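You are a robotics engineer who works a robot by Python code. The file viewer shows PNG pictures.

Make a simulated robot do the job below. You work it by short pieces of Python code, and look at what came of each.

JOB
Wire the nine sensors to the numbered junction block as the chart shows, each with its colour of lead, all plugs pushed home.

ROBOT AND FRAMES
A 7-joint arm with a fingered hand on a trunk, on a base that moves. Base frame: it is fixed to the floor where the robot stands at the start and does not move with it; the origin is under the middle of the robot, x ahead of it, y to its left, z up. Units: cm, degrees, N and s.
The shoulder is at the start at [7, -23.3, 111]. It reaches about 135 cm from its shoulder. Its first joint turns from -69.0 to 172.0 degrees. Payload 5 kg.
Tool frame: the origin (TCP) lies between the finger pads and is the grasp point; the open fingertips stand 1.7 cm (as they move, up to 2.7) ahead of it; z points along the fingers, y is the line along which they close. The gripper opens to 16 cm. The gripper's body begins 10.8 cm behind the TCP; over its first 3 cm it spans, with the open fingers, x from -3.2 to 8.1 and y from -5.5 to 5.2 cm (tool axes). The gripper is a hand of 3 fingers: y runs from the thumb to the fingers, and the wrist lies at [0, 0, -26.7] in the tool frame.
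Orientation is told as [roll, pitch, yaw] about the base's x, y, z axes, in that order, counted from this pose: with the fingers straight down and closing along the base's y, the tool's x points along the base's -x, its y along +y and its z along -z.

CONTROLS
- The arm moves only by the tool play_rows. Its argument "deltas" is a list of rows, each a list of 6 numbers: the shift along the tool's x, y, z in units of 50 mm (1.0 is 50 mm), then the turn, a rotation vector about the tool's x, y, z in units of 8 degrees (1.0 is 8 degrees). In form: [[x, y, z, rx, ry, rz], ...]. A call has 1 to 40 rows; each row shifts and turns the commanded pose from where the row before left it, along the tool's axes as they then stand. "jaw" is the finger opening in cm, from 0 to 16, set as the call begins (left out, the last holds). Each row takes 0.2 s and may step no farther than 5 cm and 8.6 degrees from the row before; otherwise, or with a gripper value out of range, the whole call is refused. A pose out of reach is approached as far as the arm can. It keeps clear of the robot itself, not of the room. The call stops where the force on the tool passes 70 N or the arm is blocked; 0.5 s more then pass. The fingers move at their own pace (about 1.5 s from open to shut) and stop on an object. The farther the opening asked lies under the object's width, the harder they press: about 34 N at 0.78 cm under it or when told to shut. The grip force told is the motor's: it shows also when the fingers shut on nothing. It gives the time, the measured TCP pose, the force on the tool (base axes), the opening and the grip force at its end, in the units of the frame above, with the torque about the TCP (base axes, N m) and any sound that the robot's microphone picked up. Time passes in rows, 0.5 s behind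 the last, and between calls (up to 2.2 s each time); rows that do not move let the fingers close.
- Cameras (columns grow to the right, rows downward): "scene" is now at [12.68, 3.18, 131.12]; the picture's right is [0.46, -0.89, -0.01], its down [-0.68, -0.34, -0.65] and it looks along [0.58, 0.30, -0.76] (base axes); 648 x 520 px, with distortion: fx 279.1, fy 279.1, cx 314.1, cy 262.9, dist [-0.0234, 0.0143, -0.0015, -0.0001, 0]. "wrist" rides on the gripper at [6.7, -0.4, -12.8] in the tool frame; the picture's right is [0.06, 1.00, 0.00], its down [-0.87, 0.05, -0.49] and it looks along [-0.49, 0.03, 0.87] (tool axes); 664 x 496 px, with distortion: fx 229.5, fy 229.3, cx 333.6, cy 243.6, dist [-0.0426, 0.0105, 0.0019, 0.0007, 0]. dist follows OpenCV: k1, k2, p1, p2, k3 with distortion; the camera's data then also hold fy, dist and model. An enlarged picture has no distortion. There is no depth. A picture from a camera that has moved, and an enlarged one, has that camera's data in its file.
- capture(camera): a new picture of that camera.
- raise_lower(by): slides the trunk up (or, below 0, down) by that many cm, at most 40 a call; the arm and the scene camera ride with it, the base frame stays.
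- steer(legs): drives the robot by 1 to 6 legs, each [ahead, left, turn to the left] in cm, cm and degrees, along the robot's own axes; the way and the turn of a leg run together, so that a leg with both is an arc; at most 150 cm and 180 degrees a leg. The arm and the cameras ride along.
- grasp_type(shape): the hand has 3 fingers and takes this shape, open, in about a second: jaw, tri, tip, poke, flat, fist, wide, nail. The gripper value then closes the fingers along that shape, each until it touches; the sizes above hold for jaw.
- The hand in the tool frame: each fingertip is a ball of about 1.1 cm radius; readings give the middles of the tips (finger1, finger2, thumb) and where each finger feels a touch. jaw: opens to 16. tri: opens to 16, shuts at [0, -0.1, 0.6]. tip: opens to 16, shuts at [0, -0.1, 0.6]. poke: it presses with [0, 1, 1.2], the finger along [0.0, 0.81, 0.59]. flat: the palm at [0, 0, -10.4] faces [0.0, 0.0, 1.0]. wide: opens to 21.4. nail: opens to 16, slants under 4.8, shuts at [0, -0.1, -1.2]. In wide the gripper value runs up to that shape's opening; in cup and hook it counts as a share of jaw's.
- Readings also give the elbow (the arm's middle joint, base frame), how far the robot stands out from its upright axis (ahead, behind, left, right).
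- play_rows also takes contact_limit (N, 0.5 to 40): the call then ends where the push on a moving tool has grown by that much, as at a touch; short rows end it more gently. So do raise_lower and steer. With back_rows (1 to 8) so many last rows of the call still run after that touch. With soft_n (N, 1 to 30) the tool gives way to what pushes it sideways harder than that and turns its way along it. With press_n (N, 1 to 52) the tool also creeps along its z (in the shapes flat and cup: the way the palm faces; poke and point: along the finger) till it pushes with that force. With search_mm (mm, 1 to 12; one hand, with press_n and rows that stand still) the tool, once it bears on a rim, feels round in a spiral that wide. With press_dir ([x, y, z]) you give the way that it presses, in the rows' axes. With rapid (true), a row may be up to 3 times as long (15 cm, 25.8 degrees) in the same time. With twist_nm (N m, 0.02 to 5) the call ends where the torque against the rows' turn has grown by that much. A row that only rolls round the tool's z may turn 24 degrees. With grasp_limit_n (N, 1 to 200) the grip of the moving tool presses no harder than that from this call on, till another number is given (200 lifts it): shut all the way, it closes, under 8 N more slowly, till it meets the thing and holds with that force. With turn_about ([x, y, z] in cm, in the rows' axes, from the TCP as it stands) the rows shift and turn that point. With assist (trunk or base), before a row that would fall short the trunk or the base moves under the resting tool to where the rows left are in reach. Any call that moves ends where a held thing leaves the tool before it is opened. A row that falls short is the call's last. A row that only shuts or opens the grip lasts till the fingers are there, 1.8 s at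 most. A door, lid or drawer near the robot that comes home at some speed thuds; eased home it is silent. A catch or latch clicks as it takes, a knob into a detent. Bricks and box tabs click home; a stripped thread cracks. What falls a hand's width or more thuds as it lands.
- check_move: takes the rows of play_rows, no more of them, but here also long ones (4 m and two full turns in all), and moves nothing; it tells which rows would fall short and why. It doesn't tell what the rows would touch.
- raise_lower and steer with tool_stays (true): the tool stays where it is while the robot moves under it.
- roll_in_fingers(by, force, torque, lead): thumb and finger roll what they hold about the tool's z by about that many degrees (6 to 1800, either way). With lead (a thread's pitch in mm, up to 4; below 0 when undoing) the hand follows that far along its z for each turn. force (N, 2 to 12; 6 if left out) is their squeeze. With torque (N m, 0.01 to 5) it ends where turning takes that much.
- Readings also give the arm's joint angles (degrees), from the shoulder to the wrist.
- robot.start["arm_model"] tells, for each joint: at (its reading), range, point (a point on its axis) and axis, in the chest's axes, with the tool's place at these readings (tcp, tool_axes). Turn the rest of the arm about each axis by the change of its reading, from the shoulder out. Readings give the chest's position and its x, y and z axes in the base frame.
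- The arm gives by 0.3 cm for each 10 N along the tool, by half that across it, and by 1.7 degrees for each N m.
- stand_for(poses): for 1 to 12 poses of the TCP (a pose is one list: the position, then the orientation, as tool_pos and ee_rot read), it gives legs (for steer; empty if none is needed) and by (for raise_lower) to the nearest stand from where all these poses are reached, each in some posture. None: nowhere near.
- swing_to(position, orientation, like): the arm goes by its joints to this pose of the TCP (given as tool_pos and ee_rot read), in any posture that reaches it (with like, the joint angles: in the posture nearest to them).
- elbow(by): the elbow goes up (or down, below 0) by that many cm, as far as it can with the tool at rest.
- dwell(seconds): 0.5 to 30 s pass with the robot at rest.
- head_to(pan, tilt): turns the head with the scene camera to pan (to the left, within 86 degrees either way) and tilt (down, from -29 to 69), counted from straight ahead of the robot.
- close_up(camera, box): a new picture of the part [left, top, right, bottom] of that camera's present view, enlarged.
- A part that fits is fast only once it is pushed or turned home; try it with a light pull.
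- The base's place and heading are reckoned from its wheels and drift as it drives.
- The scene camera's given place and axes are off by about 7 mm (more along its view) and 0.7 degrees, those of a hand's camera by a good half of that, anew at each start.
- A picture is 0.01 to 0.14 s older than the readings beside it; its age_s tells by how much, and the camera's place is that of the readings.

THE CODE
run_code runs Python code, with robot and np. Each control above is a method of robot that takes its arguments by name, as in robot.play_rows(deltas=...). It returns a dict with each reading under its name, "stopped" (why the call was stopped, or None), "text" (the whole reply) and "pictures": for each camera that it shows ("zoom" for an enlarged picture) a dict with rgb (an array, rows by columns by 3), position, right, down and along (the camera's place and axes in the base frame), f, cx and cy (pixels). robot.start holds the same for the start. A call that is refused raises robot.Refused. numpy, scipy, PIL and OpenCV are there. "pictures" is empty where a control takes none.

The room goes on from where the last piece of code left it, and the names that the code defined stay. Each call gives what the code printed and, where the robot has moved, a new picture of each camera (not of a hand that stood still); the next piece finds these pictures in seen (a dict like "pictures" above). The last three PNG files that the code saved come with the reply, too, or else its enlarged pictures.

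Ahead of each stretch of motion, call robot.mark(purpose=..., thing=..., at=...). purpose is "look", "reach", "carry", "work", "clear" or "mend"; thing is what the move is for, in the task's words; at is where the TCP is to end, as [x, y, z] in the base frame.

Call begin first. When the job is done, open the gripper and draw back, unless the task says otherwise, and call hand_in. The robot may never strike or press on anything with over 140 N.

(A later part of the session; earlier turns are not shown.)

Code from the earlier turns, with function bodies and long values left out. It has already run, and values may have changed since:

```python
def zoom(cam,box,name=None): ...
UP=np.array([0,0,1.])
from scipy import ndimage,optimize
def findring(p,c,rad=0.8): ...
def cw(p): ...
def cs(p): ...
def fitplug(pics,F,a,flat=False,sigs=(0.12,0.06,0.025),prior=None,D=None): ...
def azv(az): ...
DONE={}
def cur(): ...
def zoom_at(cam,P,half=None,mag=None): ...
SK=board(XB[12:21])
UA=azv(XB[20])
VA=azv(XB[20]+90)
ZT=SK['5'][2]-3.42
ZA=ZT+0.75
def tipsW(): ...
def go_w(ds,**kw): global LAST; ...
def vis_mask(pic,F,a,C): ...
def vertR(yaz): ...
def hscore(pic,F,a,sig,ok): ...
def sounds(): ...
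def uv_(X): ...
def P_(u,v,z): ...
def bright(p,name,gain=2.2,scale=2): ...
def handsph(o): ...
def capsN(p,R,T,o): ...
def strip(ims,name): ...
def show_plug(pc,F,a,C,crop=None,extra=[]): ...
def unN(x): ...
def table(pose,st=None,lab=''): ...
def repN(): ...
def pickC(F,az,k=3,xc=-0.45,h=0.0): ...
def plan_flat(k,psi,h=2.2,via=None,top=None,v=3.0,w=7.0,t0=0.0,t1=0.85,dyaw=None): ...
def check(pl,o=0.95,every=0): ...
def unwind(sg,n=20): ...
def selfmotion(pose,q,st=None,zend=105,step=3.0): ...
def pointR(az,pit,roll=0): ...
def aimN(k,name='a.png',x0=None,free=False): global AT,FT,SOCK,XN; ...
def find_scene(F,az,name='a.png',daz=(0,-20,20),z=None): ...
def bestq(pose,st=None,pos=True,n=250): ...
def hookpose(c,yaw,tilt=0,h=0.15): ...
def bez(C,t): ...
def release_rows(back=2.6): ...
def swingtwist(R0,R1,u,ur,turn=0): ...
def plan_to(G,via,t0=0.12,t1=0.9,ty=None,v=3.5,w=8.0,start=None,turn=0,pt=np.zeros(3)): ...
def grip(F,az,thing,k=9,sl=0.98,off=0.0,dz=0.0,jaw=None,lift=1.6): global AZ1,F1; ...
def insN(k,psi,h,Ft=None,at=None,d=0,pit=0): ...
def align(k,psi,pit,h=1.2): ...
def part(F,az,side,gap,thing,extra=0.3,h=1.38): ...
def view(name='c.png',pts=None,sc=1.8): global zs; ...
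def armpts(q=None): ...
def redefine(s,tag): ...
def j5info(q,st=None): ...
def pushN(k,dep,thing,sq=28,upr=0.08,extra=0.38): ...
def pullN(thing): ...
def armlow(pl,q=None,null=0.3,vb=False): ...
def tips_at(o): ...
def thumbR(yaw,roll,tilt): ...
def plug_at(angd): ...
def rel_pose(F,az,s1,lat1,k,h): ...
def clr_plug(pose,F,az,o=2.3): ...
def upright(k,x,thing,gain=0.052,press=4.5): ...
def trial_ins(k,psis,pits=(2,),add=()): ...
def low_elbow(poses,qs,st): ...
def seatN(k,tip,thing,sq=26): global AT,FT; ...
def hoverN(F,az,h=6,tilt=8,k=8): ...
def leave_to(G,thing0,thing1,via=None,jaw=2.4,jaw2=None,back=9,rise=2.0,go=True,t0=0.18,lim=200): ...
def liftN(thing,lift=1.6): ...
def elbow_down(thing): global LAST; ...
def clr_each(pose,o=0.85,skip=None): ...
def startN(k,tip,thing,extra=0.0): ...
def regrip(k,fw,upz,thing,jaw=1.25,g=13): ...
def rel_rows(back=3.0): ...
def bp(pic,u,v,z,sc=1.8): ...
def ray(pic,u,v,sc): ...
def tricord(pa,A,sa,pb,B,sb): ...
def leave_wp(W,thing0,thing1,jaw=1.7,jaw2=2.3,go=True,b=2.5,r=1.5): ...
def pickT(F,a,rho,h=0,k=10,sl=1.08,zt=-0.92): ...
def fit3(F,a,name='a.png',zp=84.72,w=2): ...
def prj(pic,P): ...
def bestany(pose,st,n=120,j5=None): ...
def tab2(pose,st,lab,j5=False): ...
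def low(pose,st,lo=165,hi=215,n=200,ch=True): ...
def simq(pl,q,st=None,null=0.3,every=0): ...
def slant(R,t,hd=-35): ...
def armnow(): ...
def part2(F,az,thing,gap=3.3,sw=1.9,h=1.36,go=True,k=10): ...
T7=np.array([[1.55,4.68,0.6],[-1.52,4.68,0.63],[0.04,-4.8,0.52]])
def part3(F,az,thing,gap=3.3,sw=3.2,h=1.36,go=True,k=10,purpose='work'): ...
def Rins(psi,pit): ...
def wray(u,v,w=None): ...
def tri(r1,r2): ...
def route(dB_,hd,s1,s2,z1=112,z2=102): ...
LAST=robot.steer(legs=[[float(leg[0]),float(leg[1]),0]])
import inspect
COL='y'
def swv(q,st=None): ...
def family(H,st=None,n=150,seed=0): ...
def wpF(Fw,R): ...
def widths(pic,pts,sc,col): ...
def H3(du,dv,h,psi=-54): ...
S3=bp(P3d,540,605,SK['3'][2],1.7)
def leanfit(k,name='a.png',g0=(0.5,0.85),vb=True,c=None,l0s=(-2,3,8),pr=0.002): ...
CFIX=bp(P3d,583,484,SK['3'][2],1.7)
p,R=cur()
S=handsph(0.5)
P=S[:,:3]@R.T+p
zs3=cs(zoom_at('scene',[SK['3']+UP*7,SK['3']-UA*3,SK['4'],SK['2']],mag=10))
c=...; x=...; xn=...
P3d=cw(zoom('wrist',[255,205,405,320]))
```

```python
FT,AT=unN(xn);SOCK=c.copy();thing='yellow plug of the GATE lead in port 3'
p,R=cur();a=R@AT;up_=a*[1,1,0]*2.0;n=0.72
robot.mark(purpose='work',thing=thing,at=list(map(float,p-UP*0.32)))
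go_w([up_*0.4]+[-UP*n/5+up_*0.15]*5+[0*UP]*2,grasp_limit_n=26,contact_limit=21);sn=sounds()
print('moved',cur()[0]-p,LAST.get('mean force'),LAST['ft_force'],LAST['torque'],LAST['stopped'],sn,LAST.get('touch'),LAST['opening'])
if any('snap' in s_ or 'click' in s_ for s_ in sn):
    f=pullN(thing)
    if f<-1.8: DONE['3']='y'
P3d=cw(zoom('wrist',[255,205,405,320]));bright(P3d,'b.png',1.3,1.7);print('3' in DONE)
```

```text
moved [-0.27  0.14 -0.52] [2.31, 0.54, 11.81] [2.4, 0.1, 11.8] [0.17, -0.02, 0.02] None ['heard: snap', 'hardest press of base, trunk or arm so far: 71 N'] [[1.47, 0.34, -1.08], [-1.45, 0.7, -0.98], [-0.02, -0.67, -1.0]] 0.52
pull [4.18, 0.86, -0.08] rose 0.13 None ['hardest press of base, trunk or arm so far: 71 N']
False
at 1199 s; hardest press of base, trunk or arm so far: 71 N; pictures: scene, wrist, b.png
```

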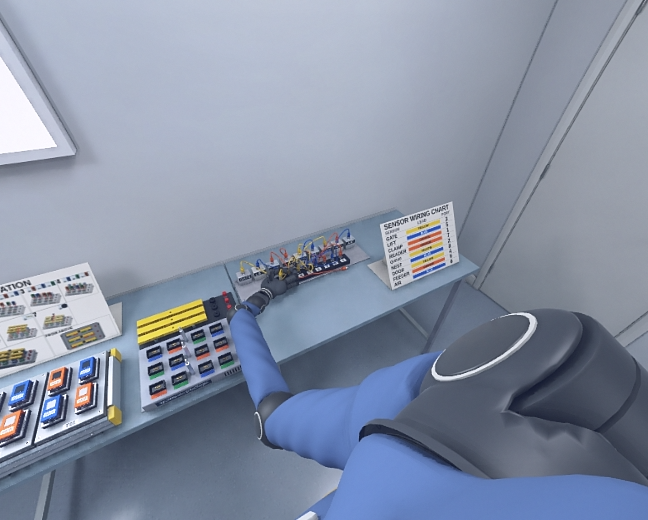

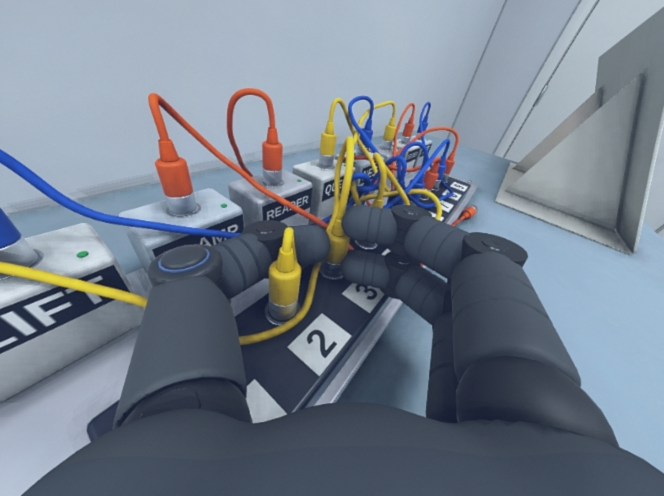

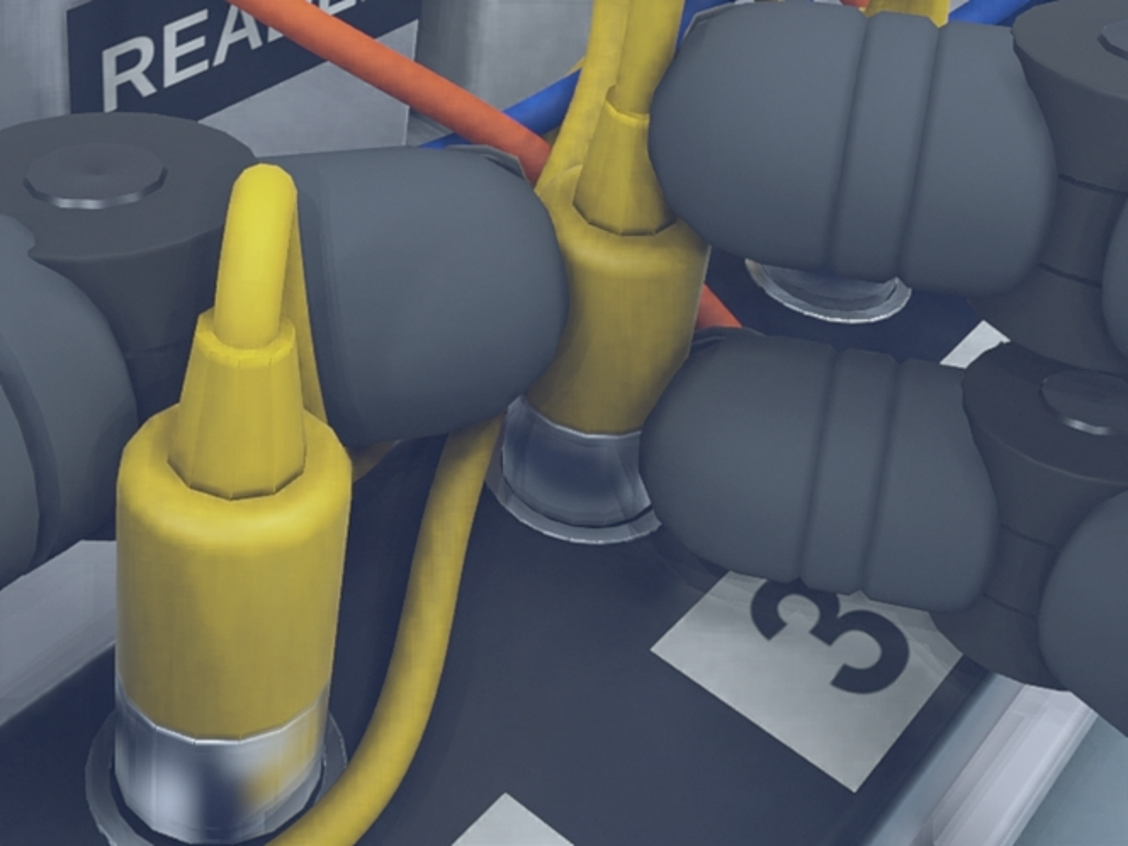

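```python
p,R=cur();zt=R[:,2]*[1,1,0];zt/=np.linalg.norm(zt)
robot.mark(purpose='work',thing='light pull on '+thing,at=list(map(float,p+UP*0.1)))
go_w([UP*0.1+UA*0.04,UP*0.1+UA*0.04,0*UP,0*UP]);f=LAST.get('mean force');print(f,cur()[0]-p,sounds())
if f[2]<-1.8: DONE['3']='y'
P3d=cw(zoom('wrist',[255,205,405,320]));bright(P3d,'b.png',1.3,1.7);print('3' in DONE)
view('c.png',[P_(3,30,95),P_(-25,26,ZT),P_(3,-24,95),P_(-27,-24,ZT)])
```

```text
[3.7, 0.64, 0.2] [-0.    0.03  0.03] ['hardest press of base, trunk or arm so far: 71 N']
False
at 1200 s; hardest press of base, trunk or arm so far: 71 N; pictures: scene, wrist, b.png, c.png
```

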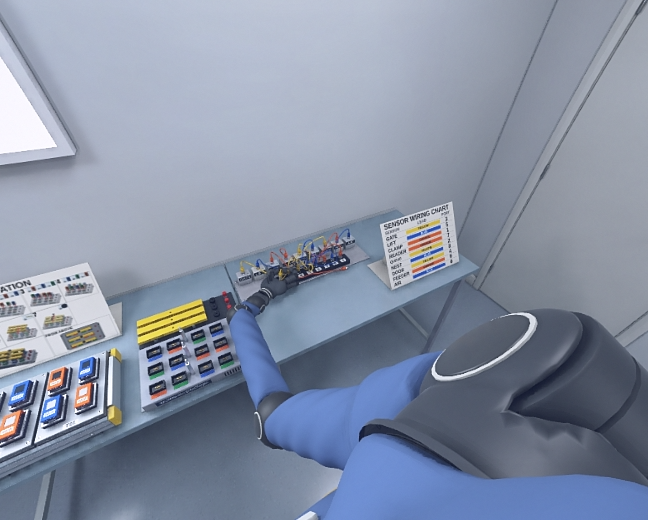

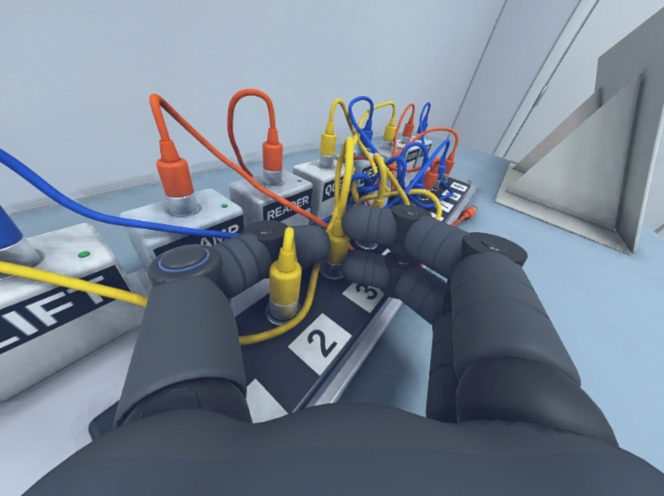

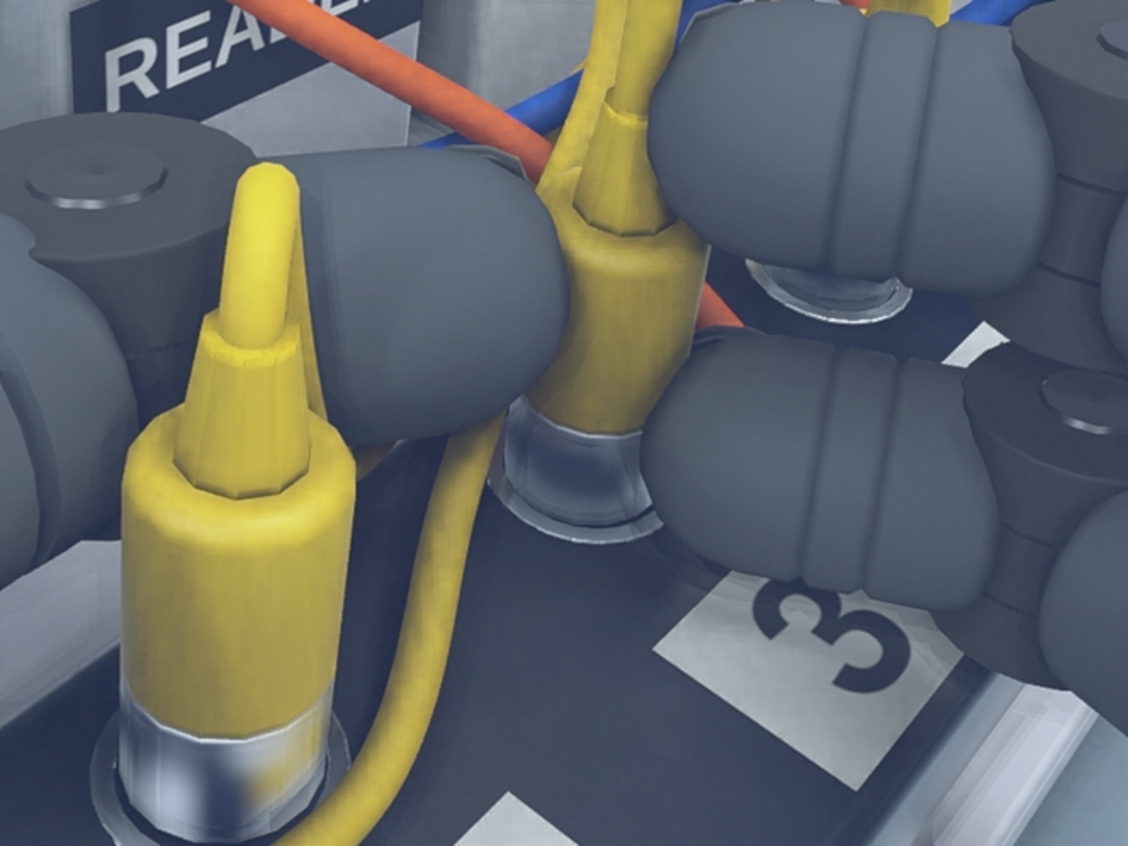

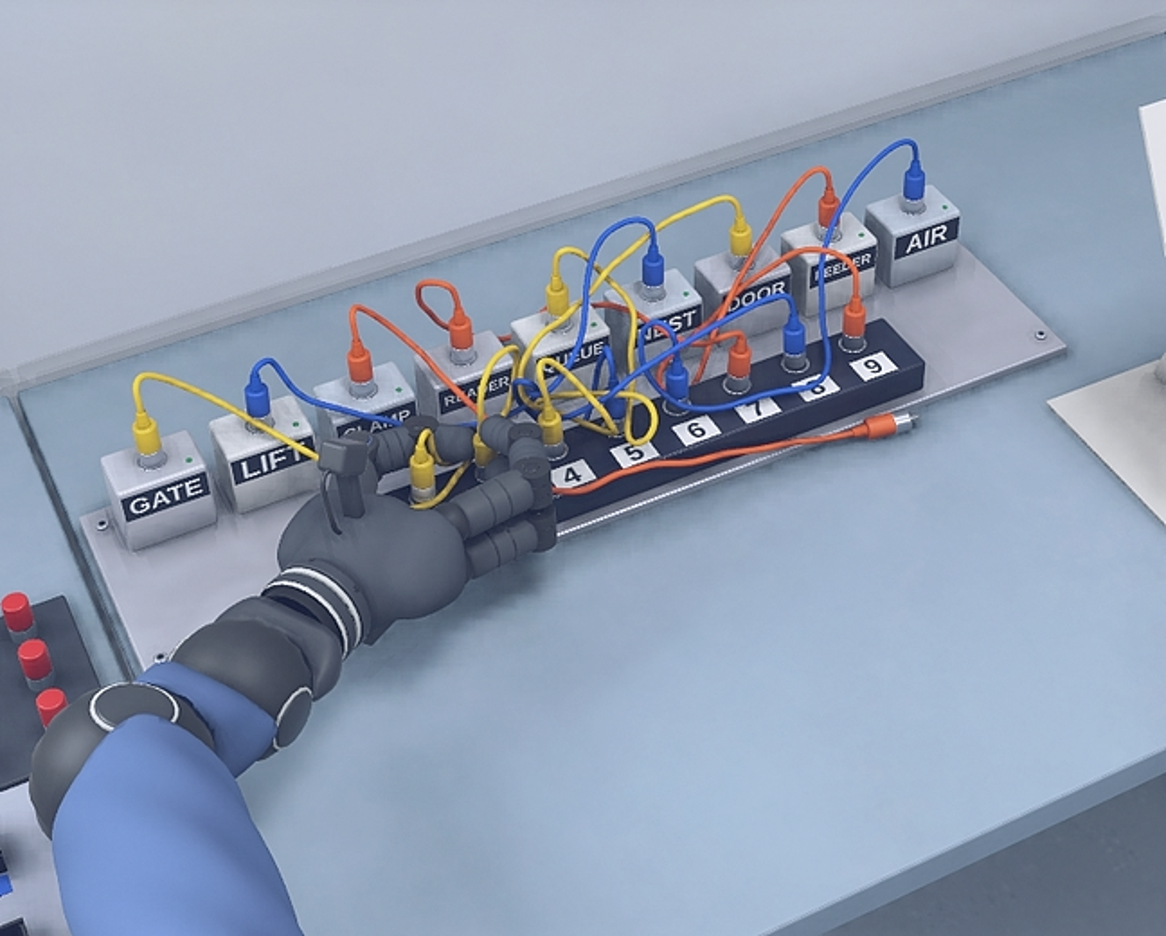

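```python
p,R=cur()
go_w([UP*0.12+UA*0.03,UP*0.1+UA*0.03,UP*0.08,0*UP,0*UP]);f=LAST.get('mean force');print(f,cur()[0]-p,sounds())
if f[2]<-1.8: DONE['3']='y'
P3d=cw(zoom('wrist',[255,205,405,320]));bright(P3d,'b.png',1.3,1.7);print('3' in DONE)
```

```text
[0.74, -0.76, -2.38] [0.01 0.13 0.69] ['hardest press of base, trunk or arm so far: 71 N']
True
at 1201 s; hardest press of base, trunk or arm so far: 71 N; pictures: scene, wrist, b.png
```

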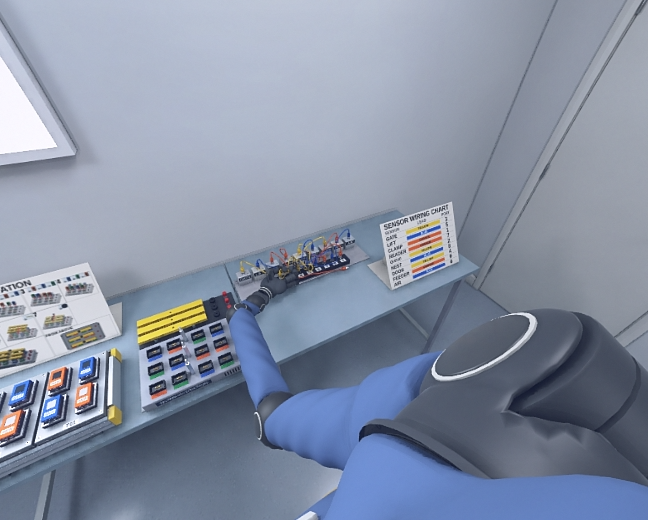

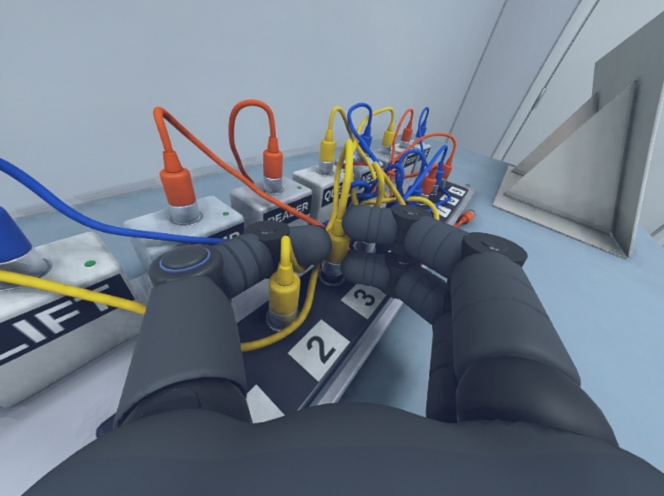

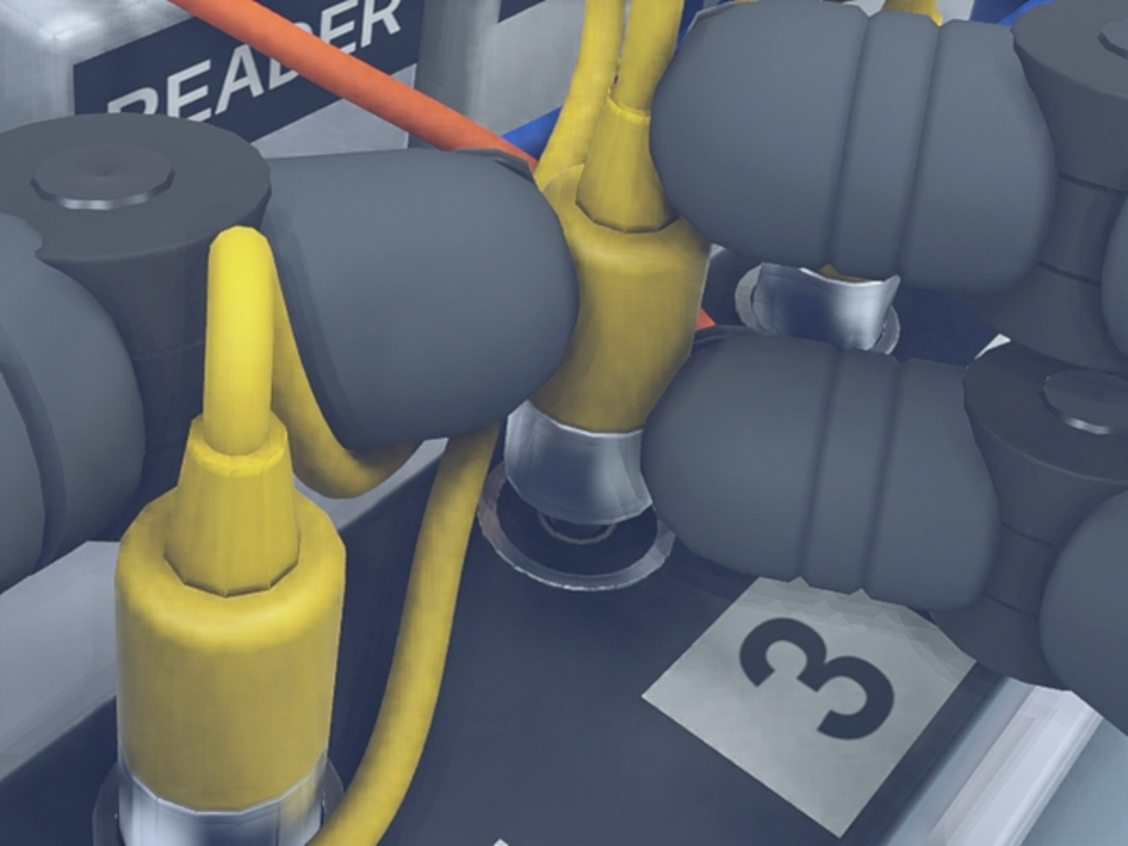

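```python
DONE.pop('3',None)
p,R=cur();robot.mark(purpose='mend',thing=thing,at=list(map(float,p+UP*0.7)))
go_w([UP*0.25,UP*0.25,UP*0.15],grasp_limit_n=16);print(LAST['ft_force'],cur()[0]-p,sounds(),LAST['touch'],LAST['opening'])
P3d=cw(zoom('wrist',[255,205,405,320]));bright(P3d,'b.png',1.3,1.7)
XN=np.r_[xn[:5],0];tip=aimN('3',free=True,thr=4000)
```

```text
[1.0, 0.1, 0.1] [-0.02  0.02  0.57] ['heard: pop', 'hardest press of base, trunk or arm so far: 71 N'] [[1.44, 0.42, -0.94], [-1.56, 0.66, -0.75], [-0.08, -0.65, -0.93]] 0.44
rings [-0.15 -0.15] 3783 [0.54 0.54] 140
s2 1.12 y 0.03 z -0.47 skew 3.5 pitch -6.8 lam 0.01 score 0.33 | tip-socket u,v,z [ 0.05 -0.07  0.23] lean u,v [2.8 0.1]
at 1203 s; hardest press of base, trunk or arm so far: 71 N; pictures: scene, wrist, b.png, a.png
```

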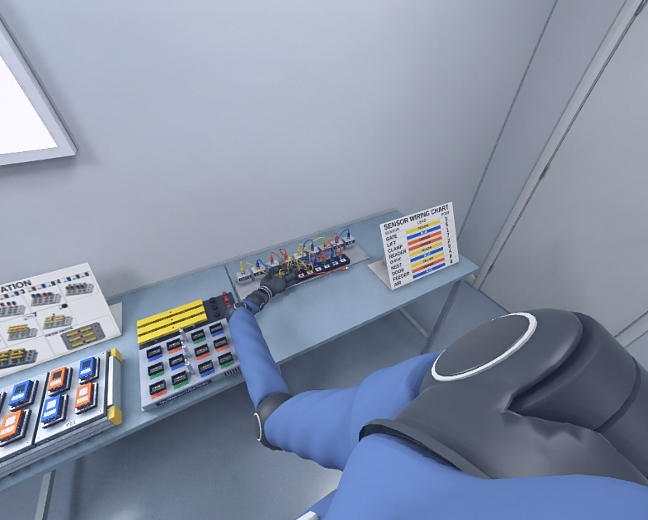

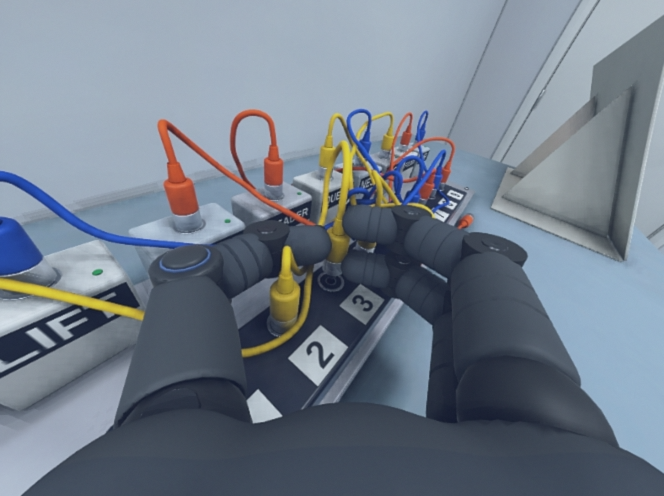

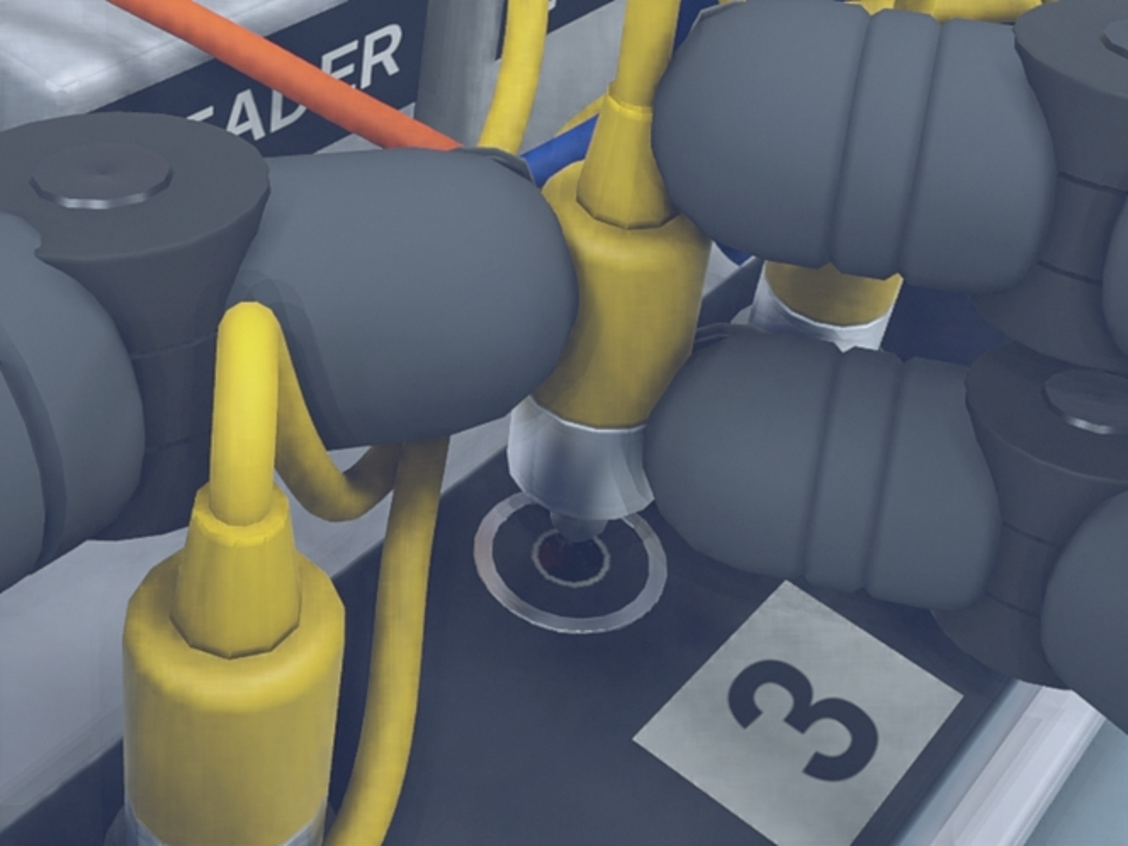

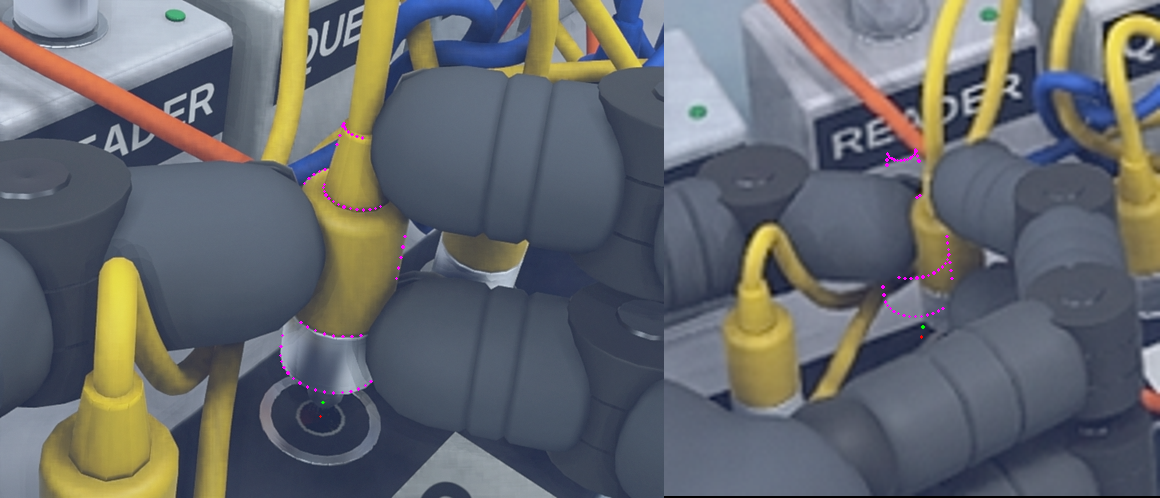

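```python
p,R=cur();z0=p[2]
robot.mark(purpose='work',thing=thing,at=list(map(float,p-UP*1.1)))
lat=-tip*[1,1,0]*0.6
go_w([lat-UP*0.15,-UP*0.2,-UP*0.2,-UP*0.15,-UP*0.12,0*UP,0*UP],contact_limit=8);print(cur()[0]-p,LAST.get('mean force'),LAST['stopped'],sounds(),LAST['touch'],LAST['opening'])
x,xn,c=leanfit('3',g0=(0.45,),l0s=(0,5),pr=0.0005)
P3d=cw(zoom('wrist',[255,205,405,320]));bright(P3d,'b.png',1.3,1.7)
```

```text
[ 0.03 -0.06 -0.66] [-0.64, 0.97, 4.69] None ['hardest press of base, trunk or arm so far: 71 N'] [[1.54, 0.51, -0.86], [-1.4, 0.72, -0.66], [0.0, -0.67, -0.88]] 0.44
score 0.320 lean away 2.4 left 2.1 gap 0.66 dl 0.00
score 0.320 lean away 2.2 left 2.1 gap 0.67 dl 0.00
ring [-0.16 -0.13 -0.01] 1603 in hand [ 0.96  0.02 -0.62  3.56 -6.    0.  ]
at 1207 s; hardest press of base, trunk or arm so far: 71 N; pictures: scene, wrist, a.png, b.png
```

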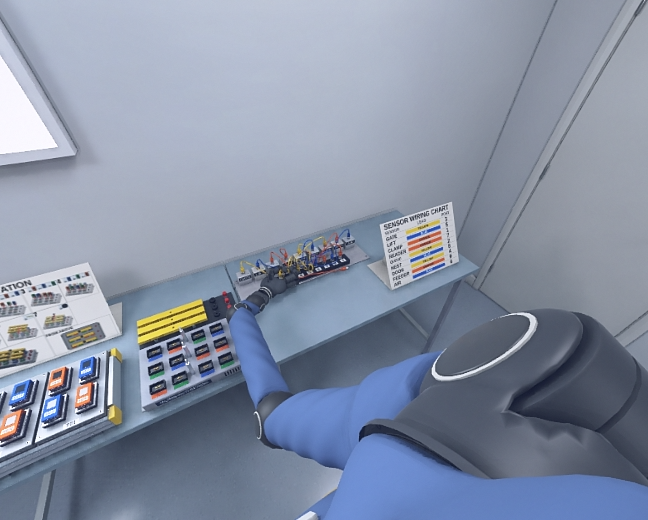

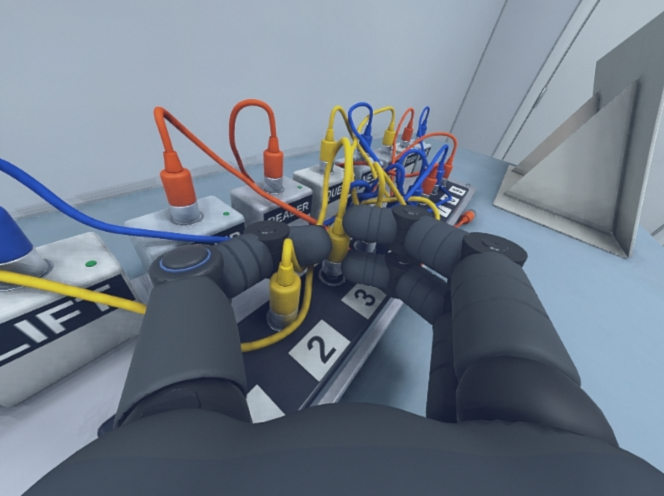

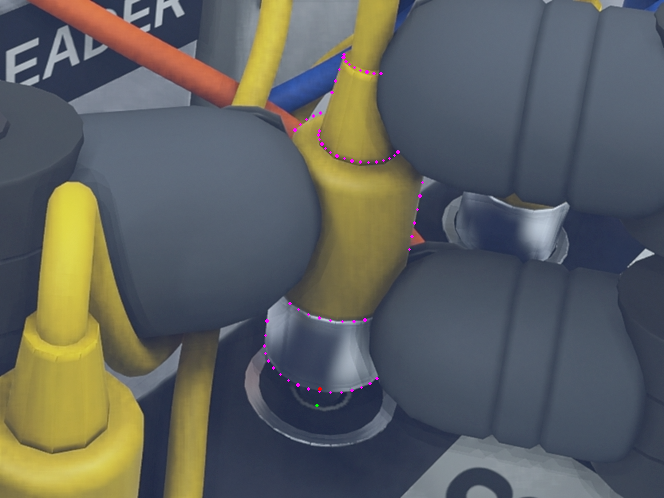

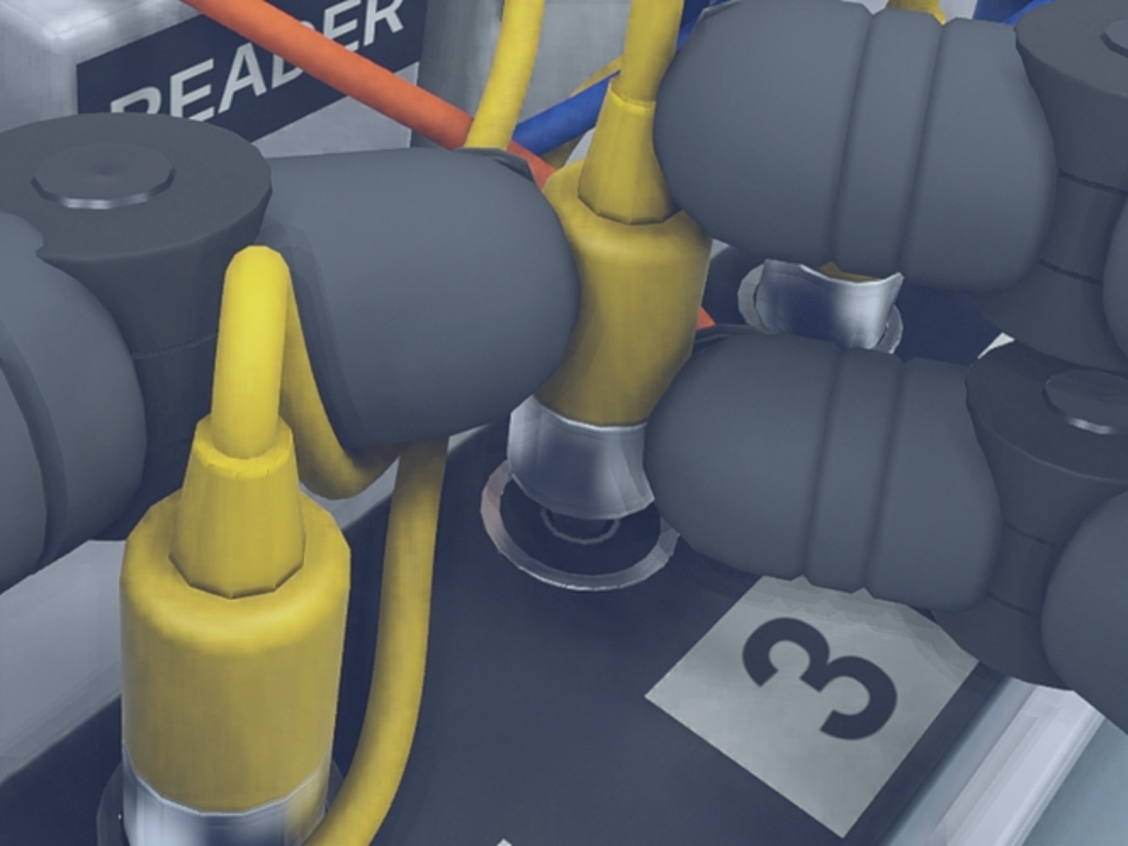

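```python
def pullS(thing,lim=3.2):
    p,R=cur();f0=LAST.get('mean force',LAST['ft_force'])[2]
    robot.mark(purpose='work',thing='light pull on '+thing,at=list(map(float,p+UP*0.1)))
    d=max(f0,0)*0.036
    if f0>2: go_w([UP*d*0.4,UP*d*0.35,UP*d*0.25,0*UP]);print('unloaded',LAST['ft_force'],(cur()[0]-p).round(2))
    f1=LAST['ft_force'][2]
    go_w([UP*0.05]*18,contact_limit=float(np.clip(lim+f1,2.0,7)));print('pull',LAST['ft_force'],LAST.get('mean force'),(cur()[0]-p).round(2),LAST['stopped'],sounds())
    return LAST['stopped'] is not None and cur()[0][2]-p[2]<0.45
FT,AT=unN(xn);SOCK=c.copy()
p,R=cur();a=R@AT;up_=a*[1,1,0]*2.0;n=1.0
robot.mark(purpose='work',thing=thing,at=list(map(float,p-UP*0.6)))
go_w([0*UP]+[-UP*n/6+up_*0.15]*6+[0*UP]*2,grasp_limit_n=25,contact_limit=21);sn=sounds()
print('moved',cur()[0]-p,LAST.get('mean force'),LAST['ft_force'],LAST['torque'],LAST['stopped'],sn,LAST.get('touch'),LAST['opening'])
P3d=cw(zoom('wrist',[255,205,405,320]));bright(P3d,'a.png',1.3,1.7)
if any('snap' in s_ or 'click' in s_ for s_ in sn):
    if pullS(thing): DONE['3']='y'
    P3d=cw(zoom('wrist',[255,205,405,320]));bright(P3d,'b.png',1.3,1.7);print('3' in DONE)
```

```text
moved [-0.15  0.11 -0.65] [0.76, -0.26, 14.49] [1.7, -0.6, 14.6] [0.15, 0.04, 0.02] None ['heard: snap', 'hardest press of base, trunk or arm so far: 71 N'] [[1.46, 0.48, -1.04], [-1.51, 0.73, -0.54], [-0.05, -0.63, -0.89]] 0.41
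unloaded [1.9, 0.7, 1.0] [0.05 0.04 0.04]
pull [2.6, -0.1, -0.6] None [-0.   -0.04  0.18] stopped in row 6: the force on the tool changed by as much as was asked; the commanded pose now lies on the row's line, as far along as the tool got ['hardest press of base, trunk or arm so far: 71 N', "stopped in row 6: the force on the tool changed by as much as was asked; the commanded pose now lies on the row's line, as far along as the tool got"]
True
at 1212 s; hardest press of base, trunk or arm so far: 71 N; pictures: scene, wrist, a.png, b.png
```

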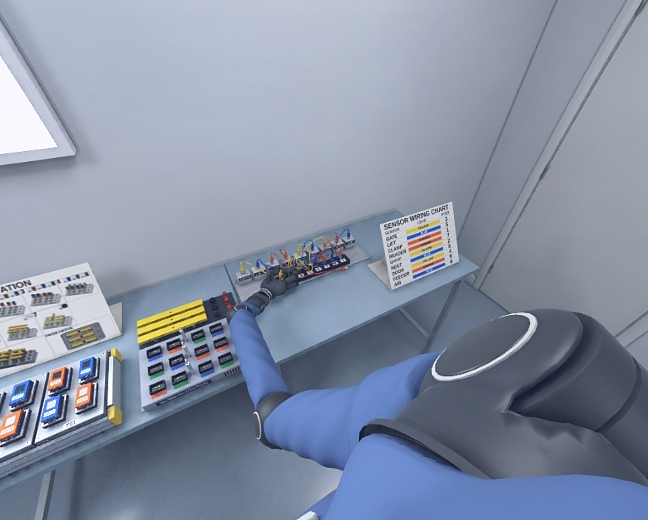

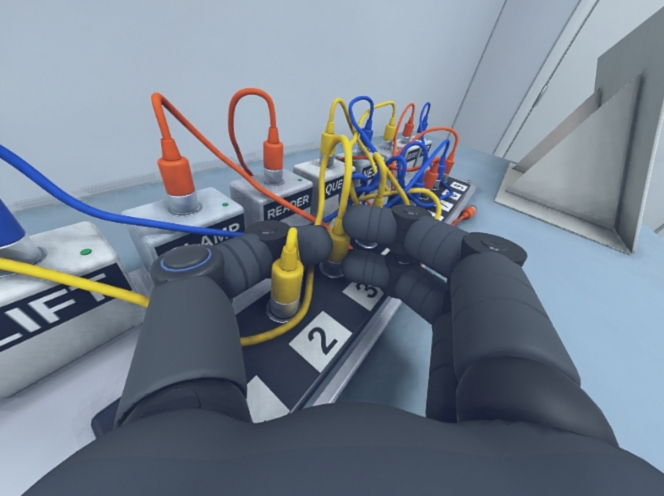

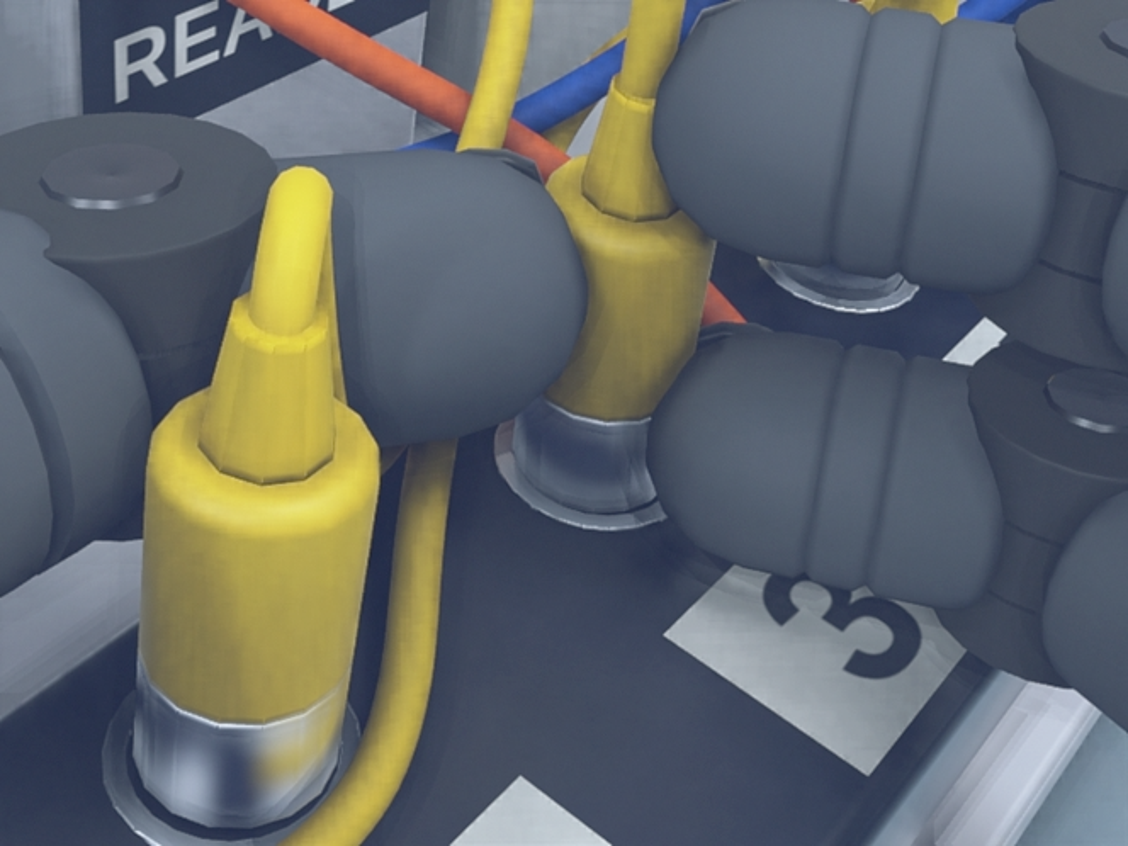

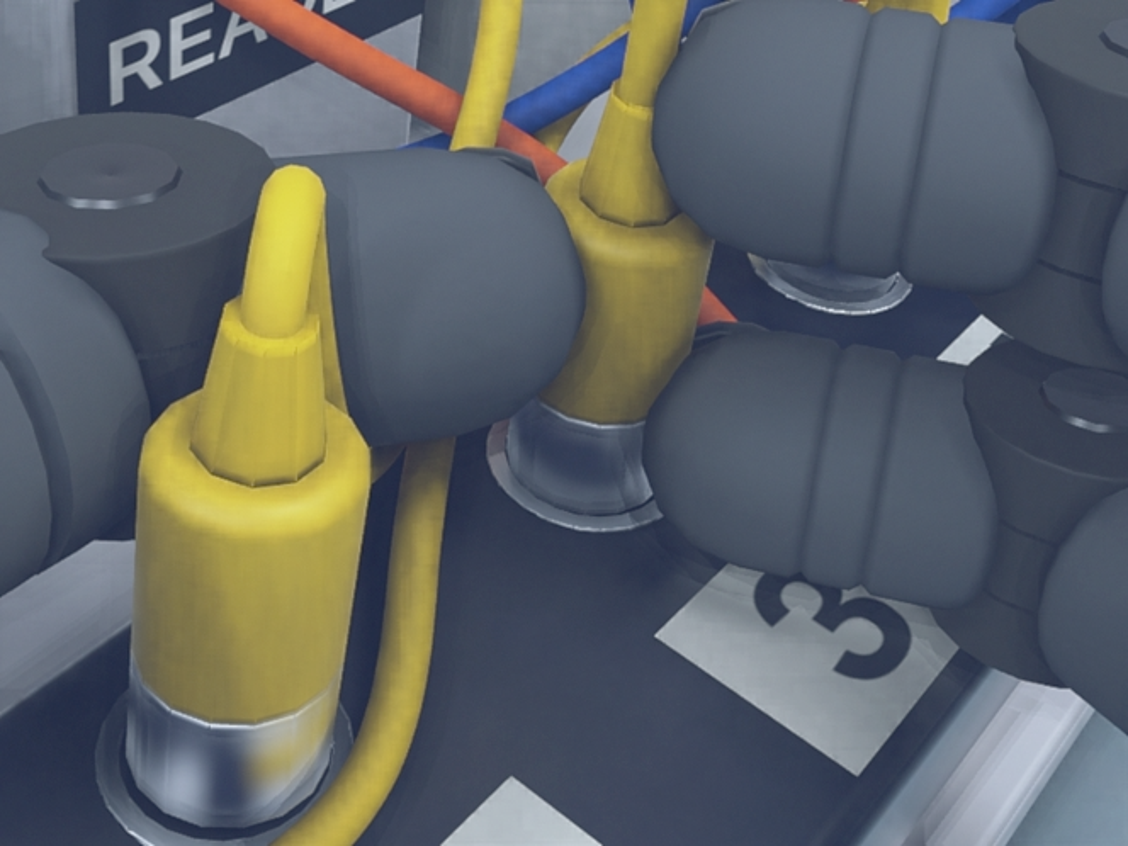

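```python
def gapfit(k,cam='wrist',pc=None,name=None,c0=None,hand=True,rad=0.4):
    global COL
    col0=COL;COL=DONE.get(k,COL)
    p,R=cur();T=np.array(LAST['fingertips']);C=capsN(p,R,T,max(LAST['opening'],0.8))
    if pc is None: pc=(cw if cam=='wrist' else cs)(zoom_at(cam,[SK[k]-UP*0.8,SK[k]+UP*4.6],mag=6))
    c,u,sc=findring(pc,SK[k] if c0 is None else c0,rad)[:3]
    def world(x):
        e=UP+UA*np.tan(np.radians(x[0]))+VA*np.tan(np.radians(x[1]));e/=np.linalg.norm(e);return c+e*x[2],-e
    s_=np.array([16,16,1.]);res=[]
    for g in (0.0,0.25):
        x=np.array([0,0,g])
        for sig in (0.06,0.04,0.03):
            ok=vis_mask(pc,*world(x),C);f=lambda y:-hscore(pc,*world(x+y*s_),sig,ok)+0.0005*((x+y*s_)[:2]**2).sum()
            so=optimize.minimize(f,np.zeros(3),method='Nelder-Mead',options=dict(initial_simplex=np.vstack([np.zeros(3),np.eye(3)*sig]),xatol=3e-3,fatol=1e-4,maxfev=250));x=x+so.x*s_
        res.append((-so.fun,x))
    s,x=max(res,key=lambda r:r[0]);print(k,'ring',(c-SK[k]).round(2),int(sc),'score %.2f lean %.1f %.1f gap %.2f'%(s,*x))
    im=show_plug(pc,*world(x),C,extra=[c]);COL=col0
    return im,x,pc
i2,x2,pc2=gapfit('2');i3,x3,pc3=gapfit('3',c0=SOCK,rad=0.2)
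strip([i2,i3],'a.png')
```

```text
2 ring [-0.05 -0.26  0.  ] 1927 score 0.60 lean 0.2 -3.9 gap 0.05
3 ring [-0.1  -0.26 -0.01] 861 score 0.30 lean 2.7 -1.1 gap -0.03
at 1212 s; hardest press of base, trunk or arm so far: 71 N; pictures: a.png
```

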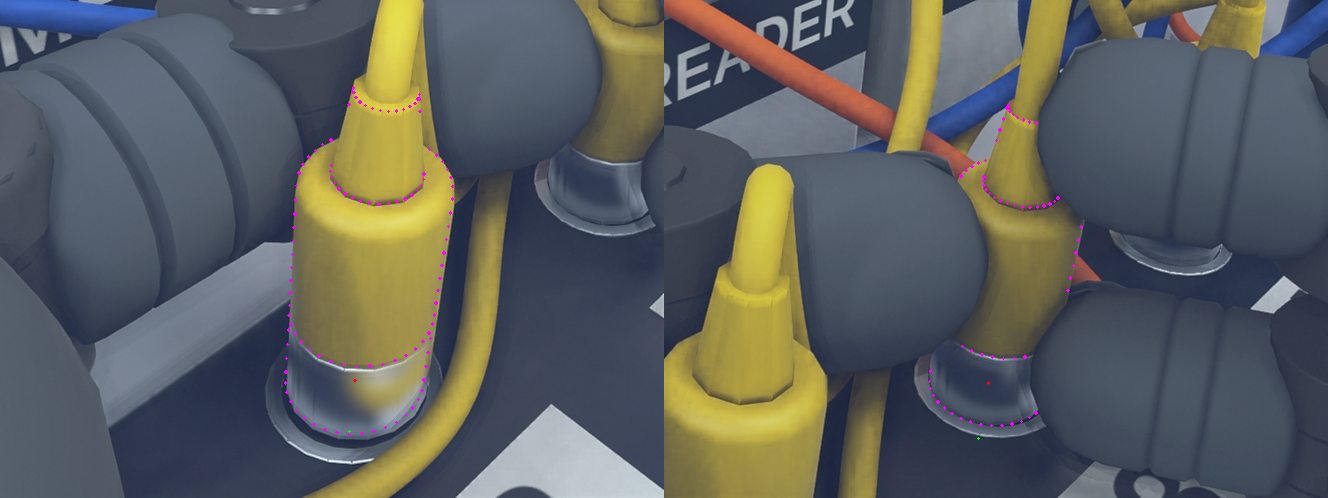

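```python
COL='o'
Fo,azo,pz=find_scene(P_(-15.3,-18,ZA),283,daz=(0,-12,12))
Fo2,a2,sc2=fitplug([pz],Fo,azv(azo),flat=False,sigs=(0.1,0.06));print(Fo2,uv_(Fo2),a2,sc2)
zo=cs(zoom_at('scene',[P_(-8,6,90),P_(-20,4,ZT),P_(-6,-24,90),P_(-22,-26,ZT)]));bright(zo,'c.png',1.2,1.8)
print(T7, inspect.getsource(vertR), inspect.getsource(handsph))
```

```text
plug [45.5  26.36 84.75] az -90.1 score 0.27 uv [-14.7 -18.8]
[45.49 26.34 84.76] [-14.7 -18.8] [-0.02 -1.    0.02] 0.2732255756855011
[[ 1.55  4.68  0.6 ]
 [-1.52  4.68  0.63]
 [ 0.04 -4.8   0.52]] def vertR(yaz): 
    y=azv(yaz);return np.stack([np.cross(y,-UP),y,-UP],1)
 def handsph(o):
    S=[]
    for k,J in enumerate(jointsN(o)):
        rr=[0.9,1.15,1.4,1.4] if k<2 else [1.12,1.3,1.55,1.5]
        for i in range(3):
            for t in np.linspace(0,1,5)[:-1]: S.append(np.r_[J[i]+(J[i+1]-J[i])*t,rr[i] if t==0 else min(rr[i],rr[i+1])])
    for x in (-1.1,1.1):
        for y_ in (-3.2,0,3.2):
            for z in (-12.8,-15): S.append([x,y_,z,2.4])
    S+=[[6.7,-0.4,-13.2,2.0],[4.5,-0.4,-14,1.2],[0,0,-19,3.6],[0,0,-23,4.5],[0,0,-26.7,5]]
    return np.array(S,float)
at 1212 s; hardest press of base, trunk or arm so far: 71 N; pictures: a.png, c.png
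```

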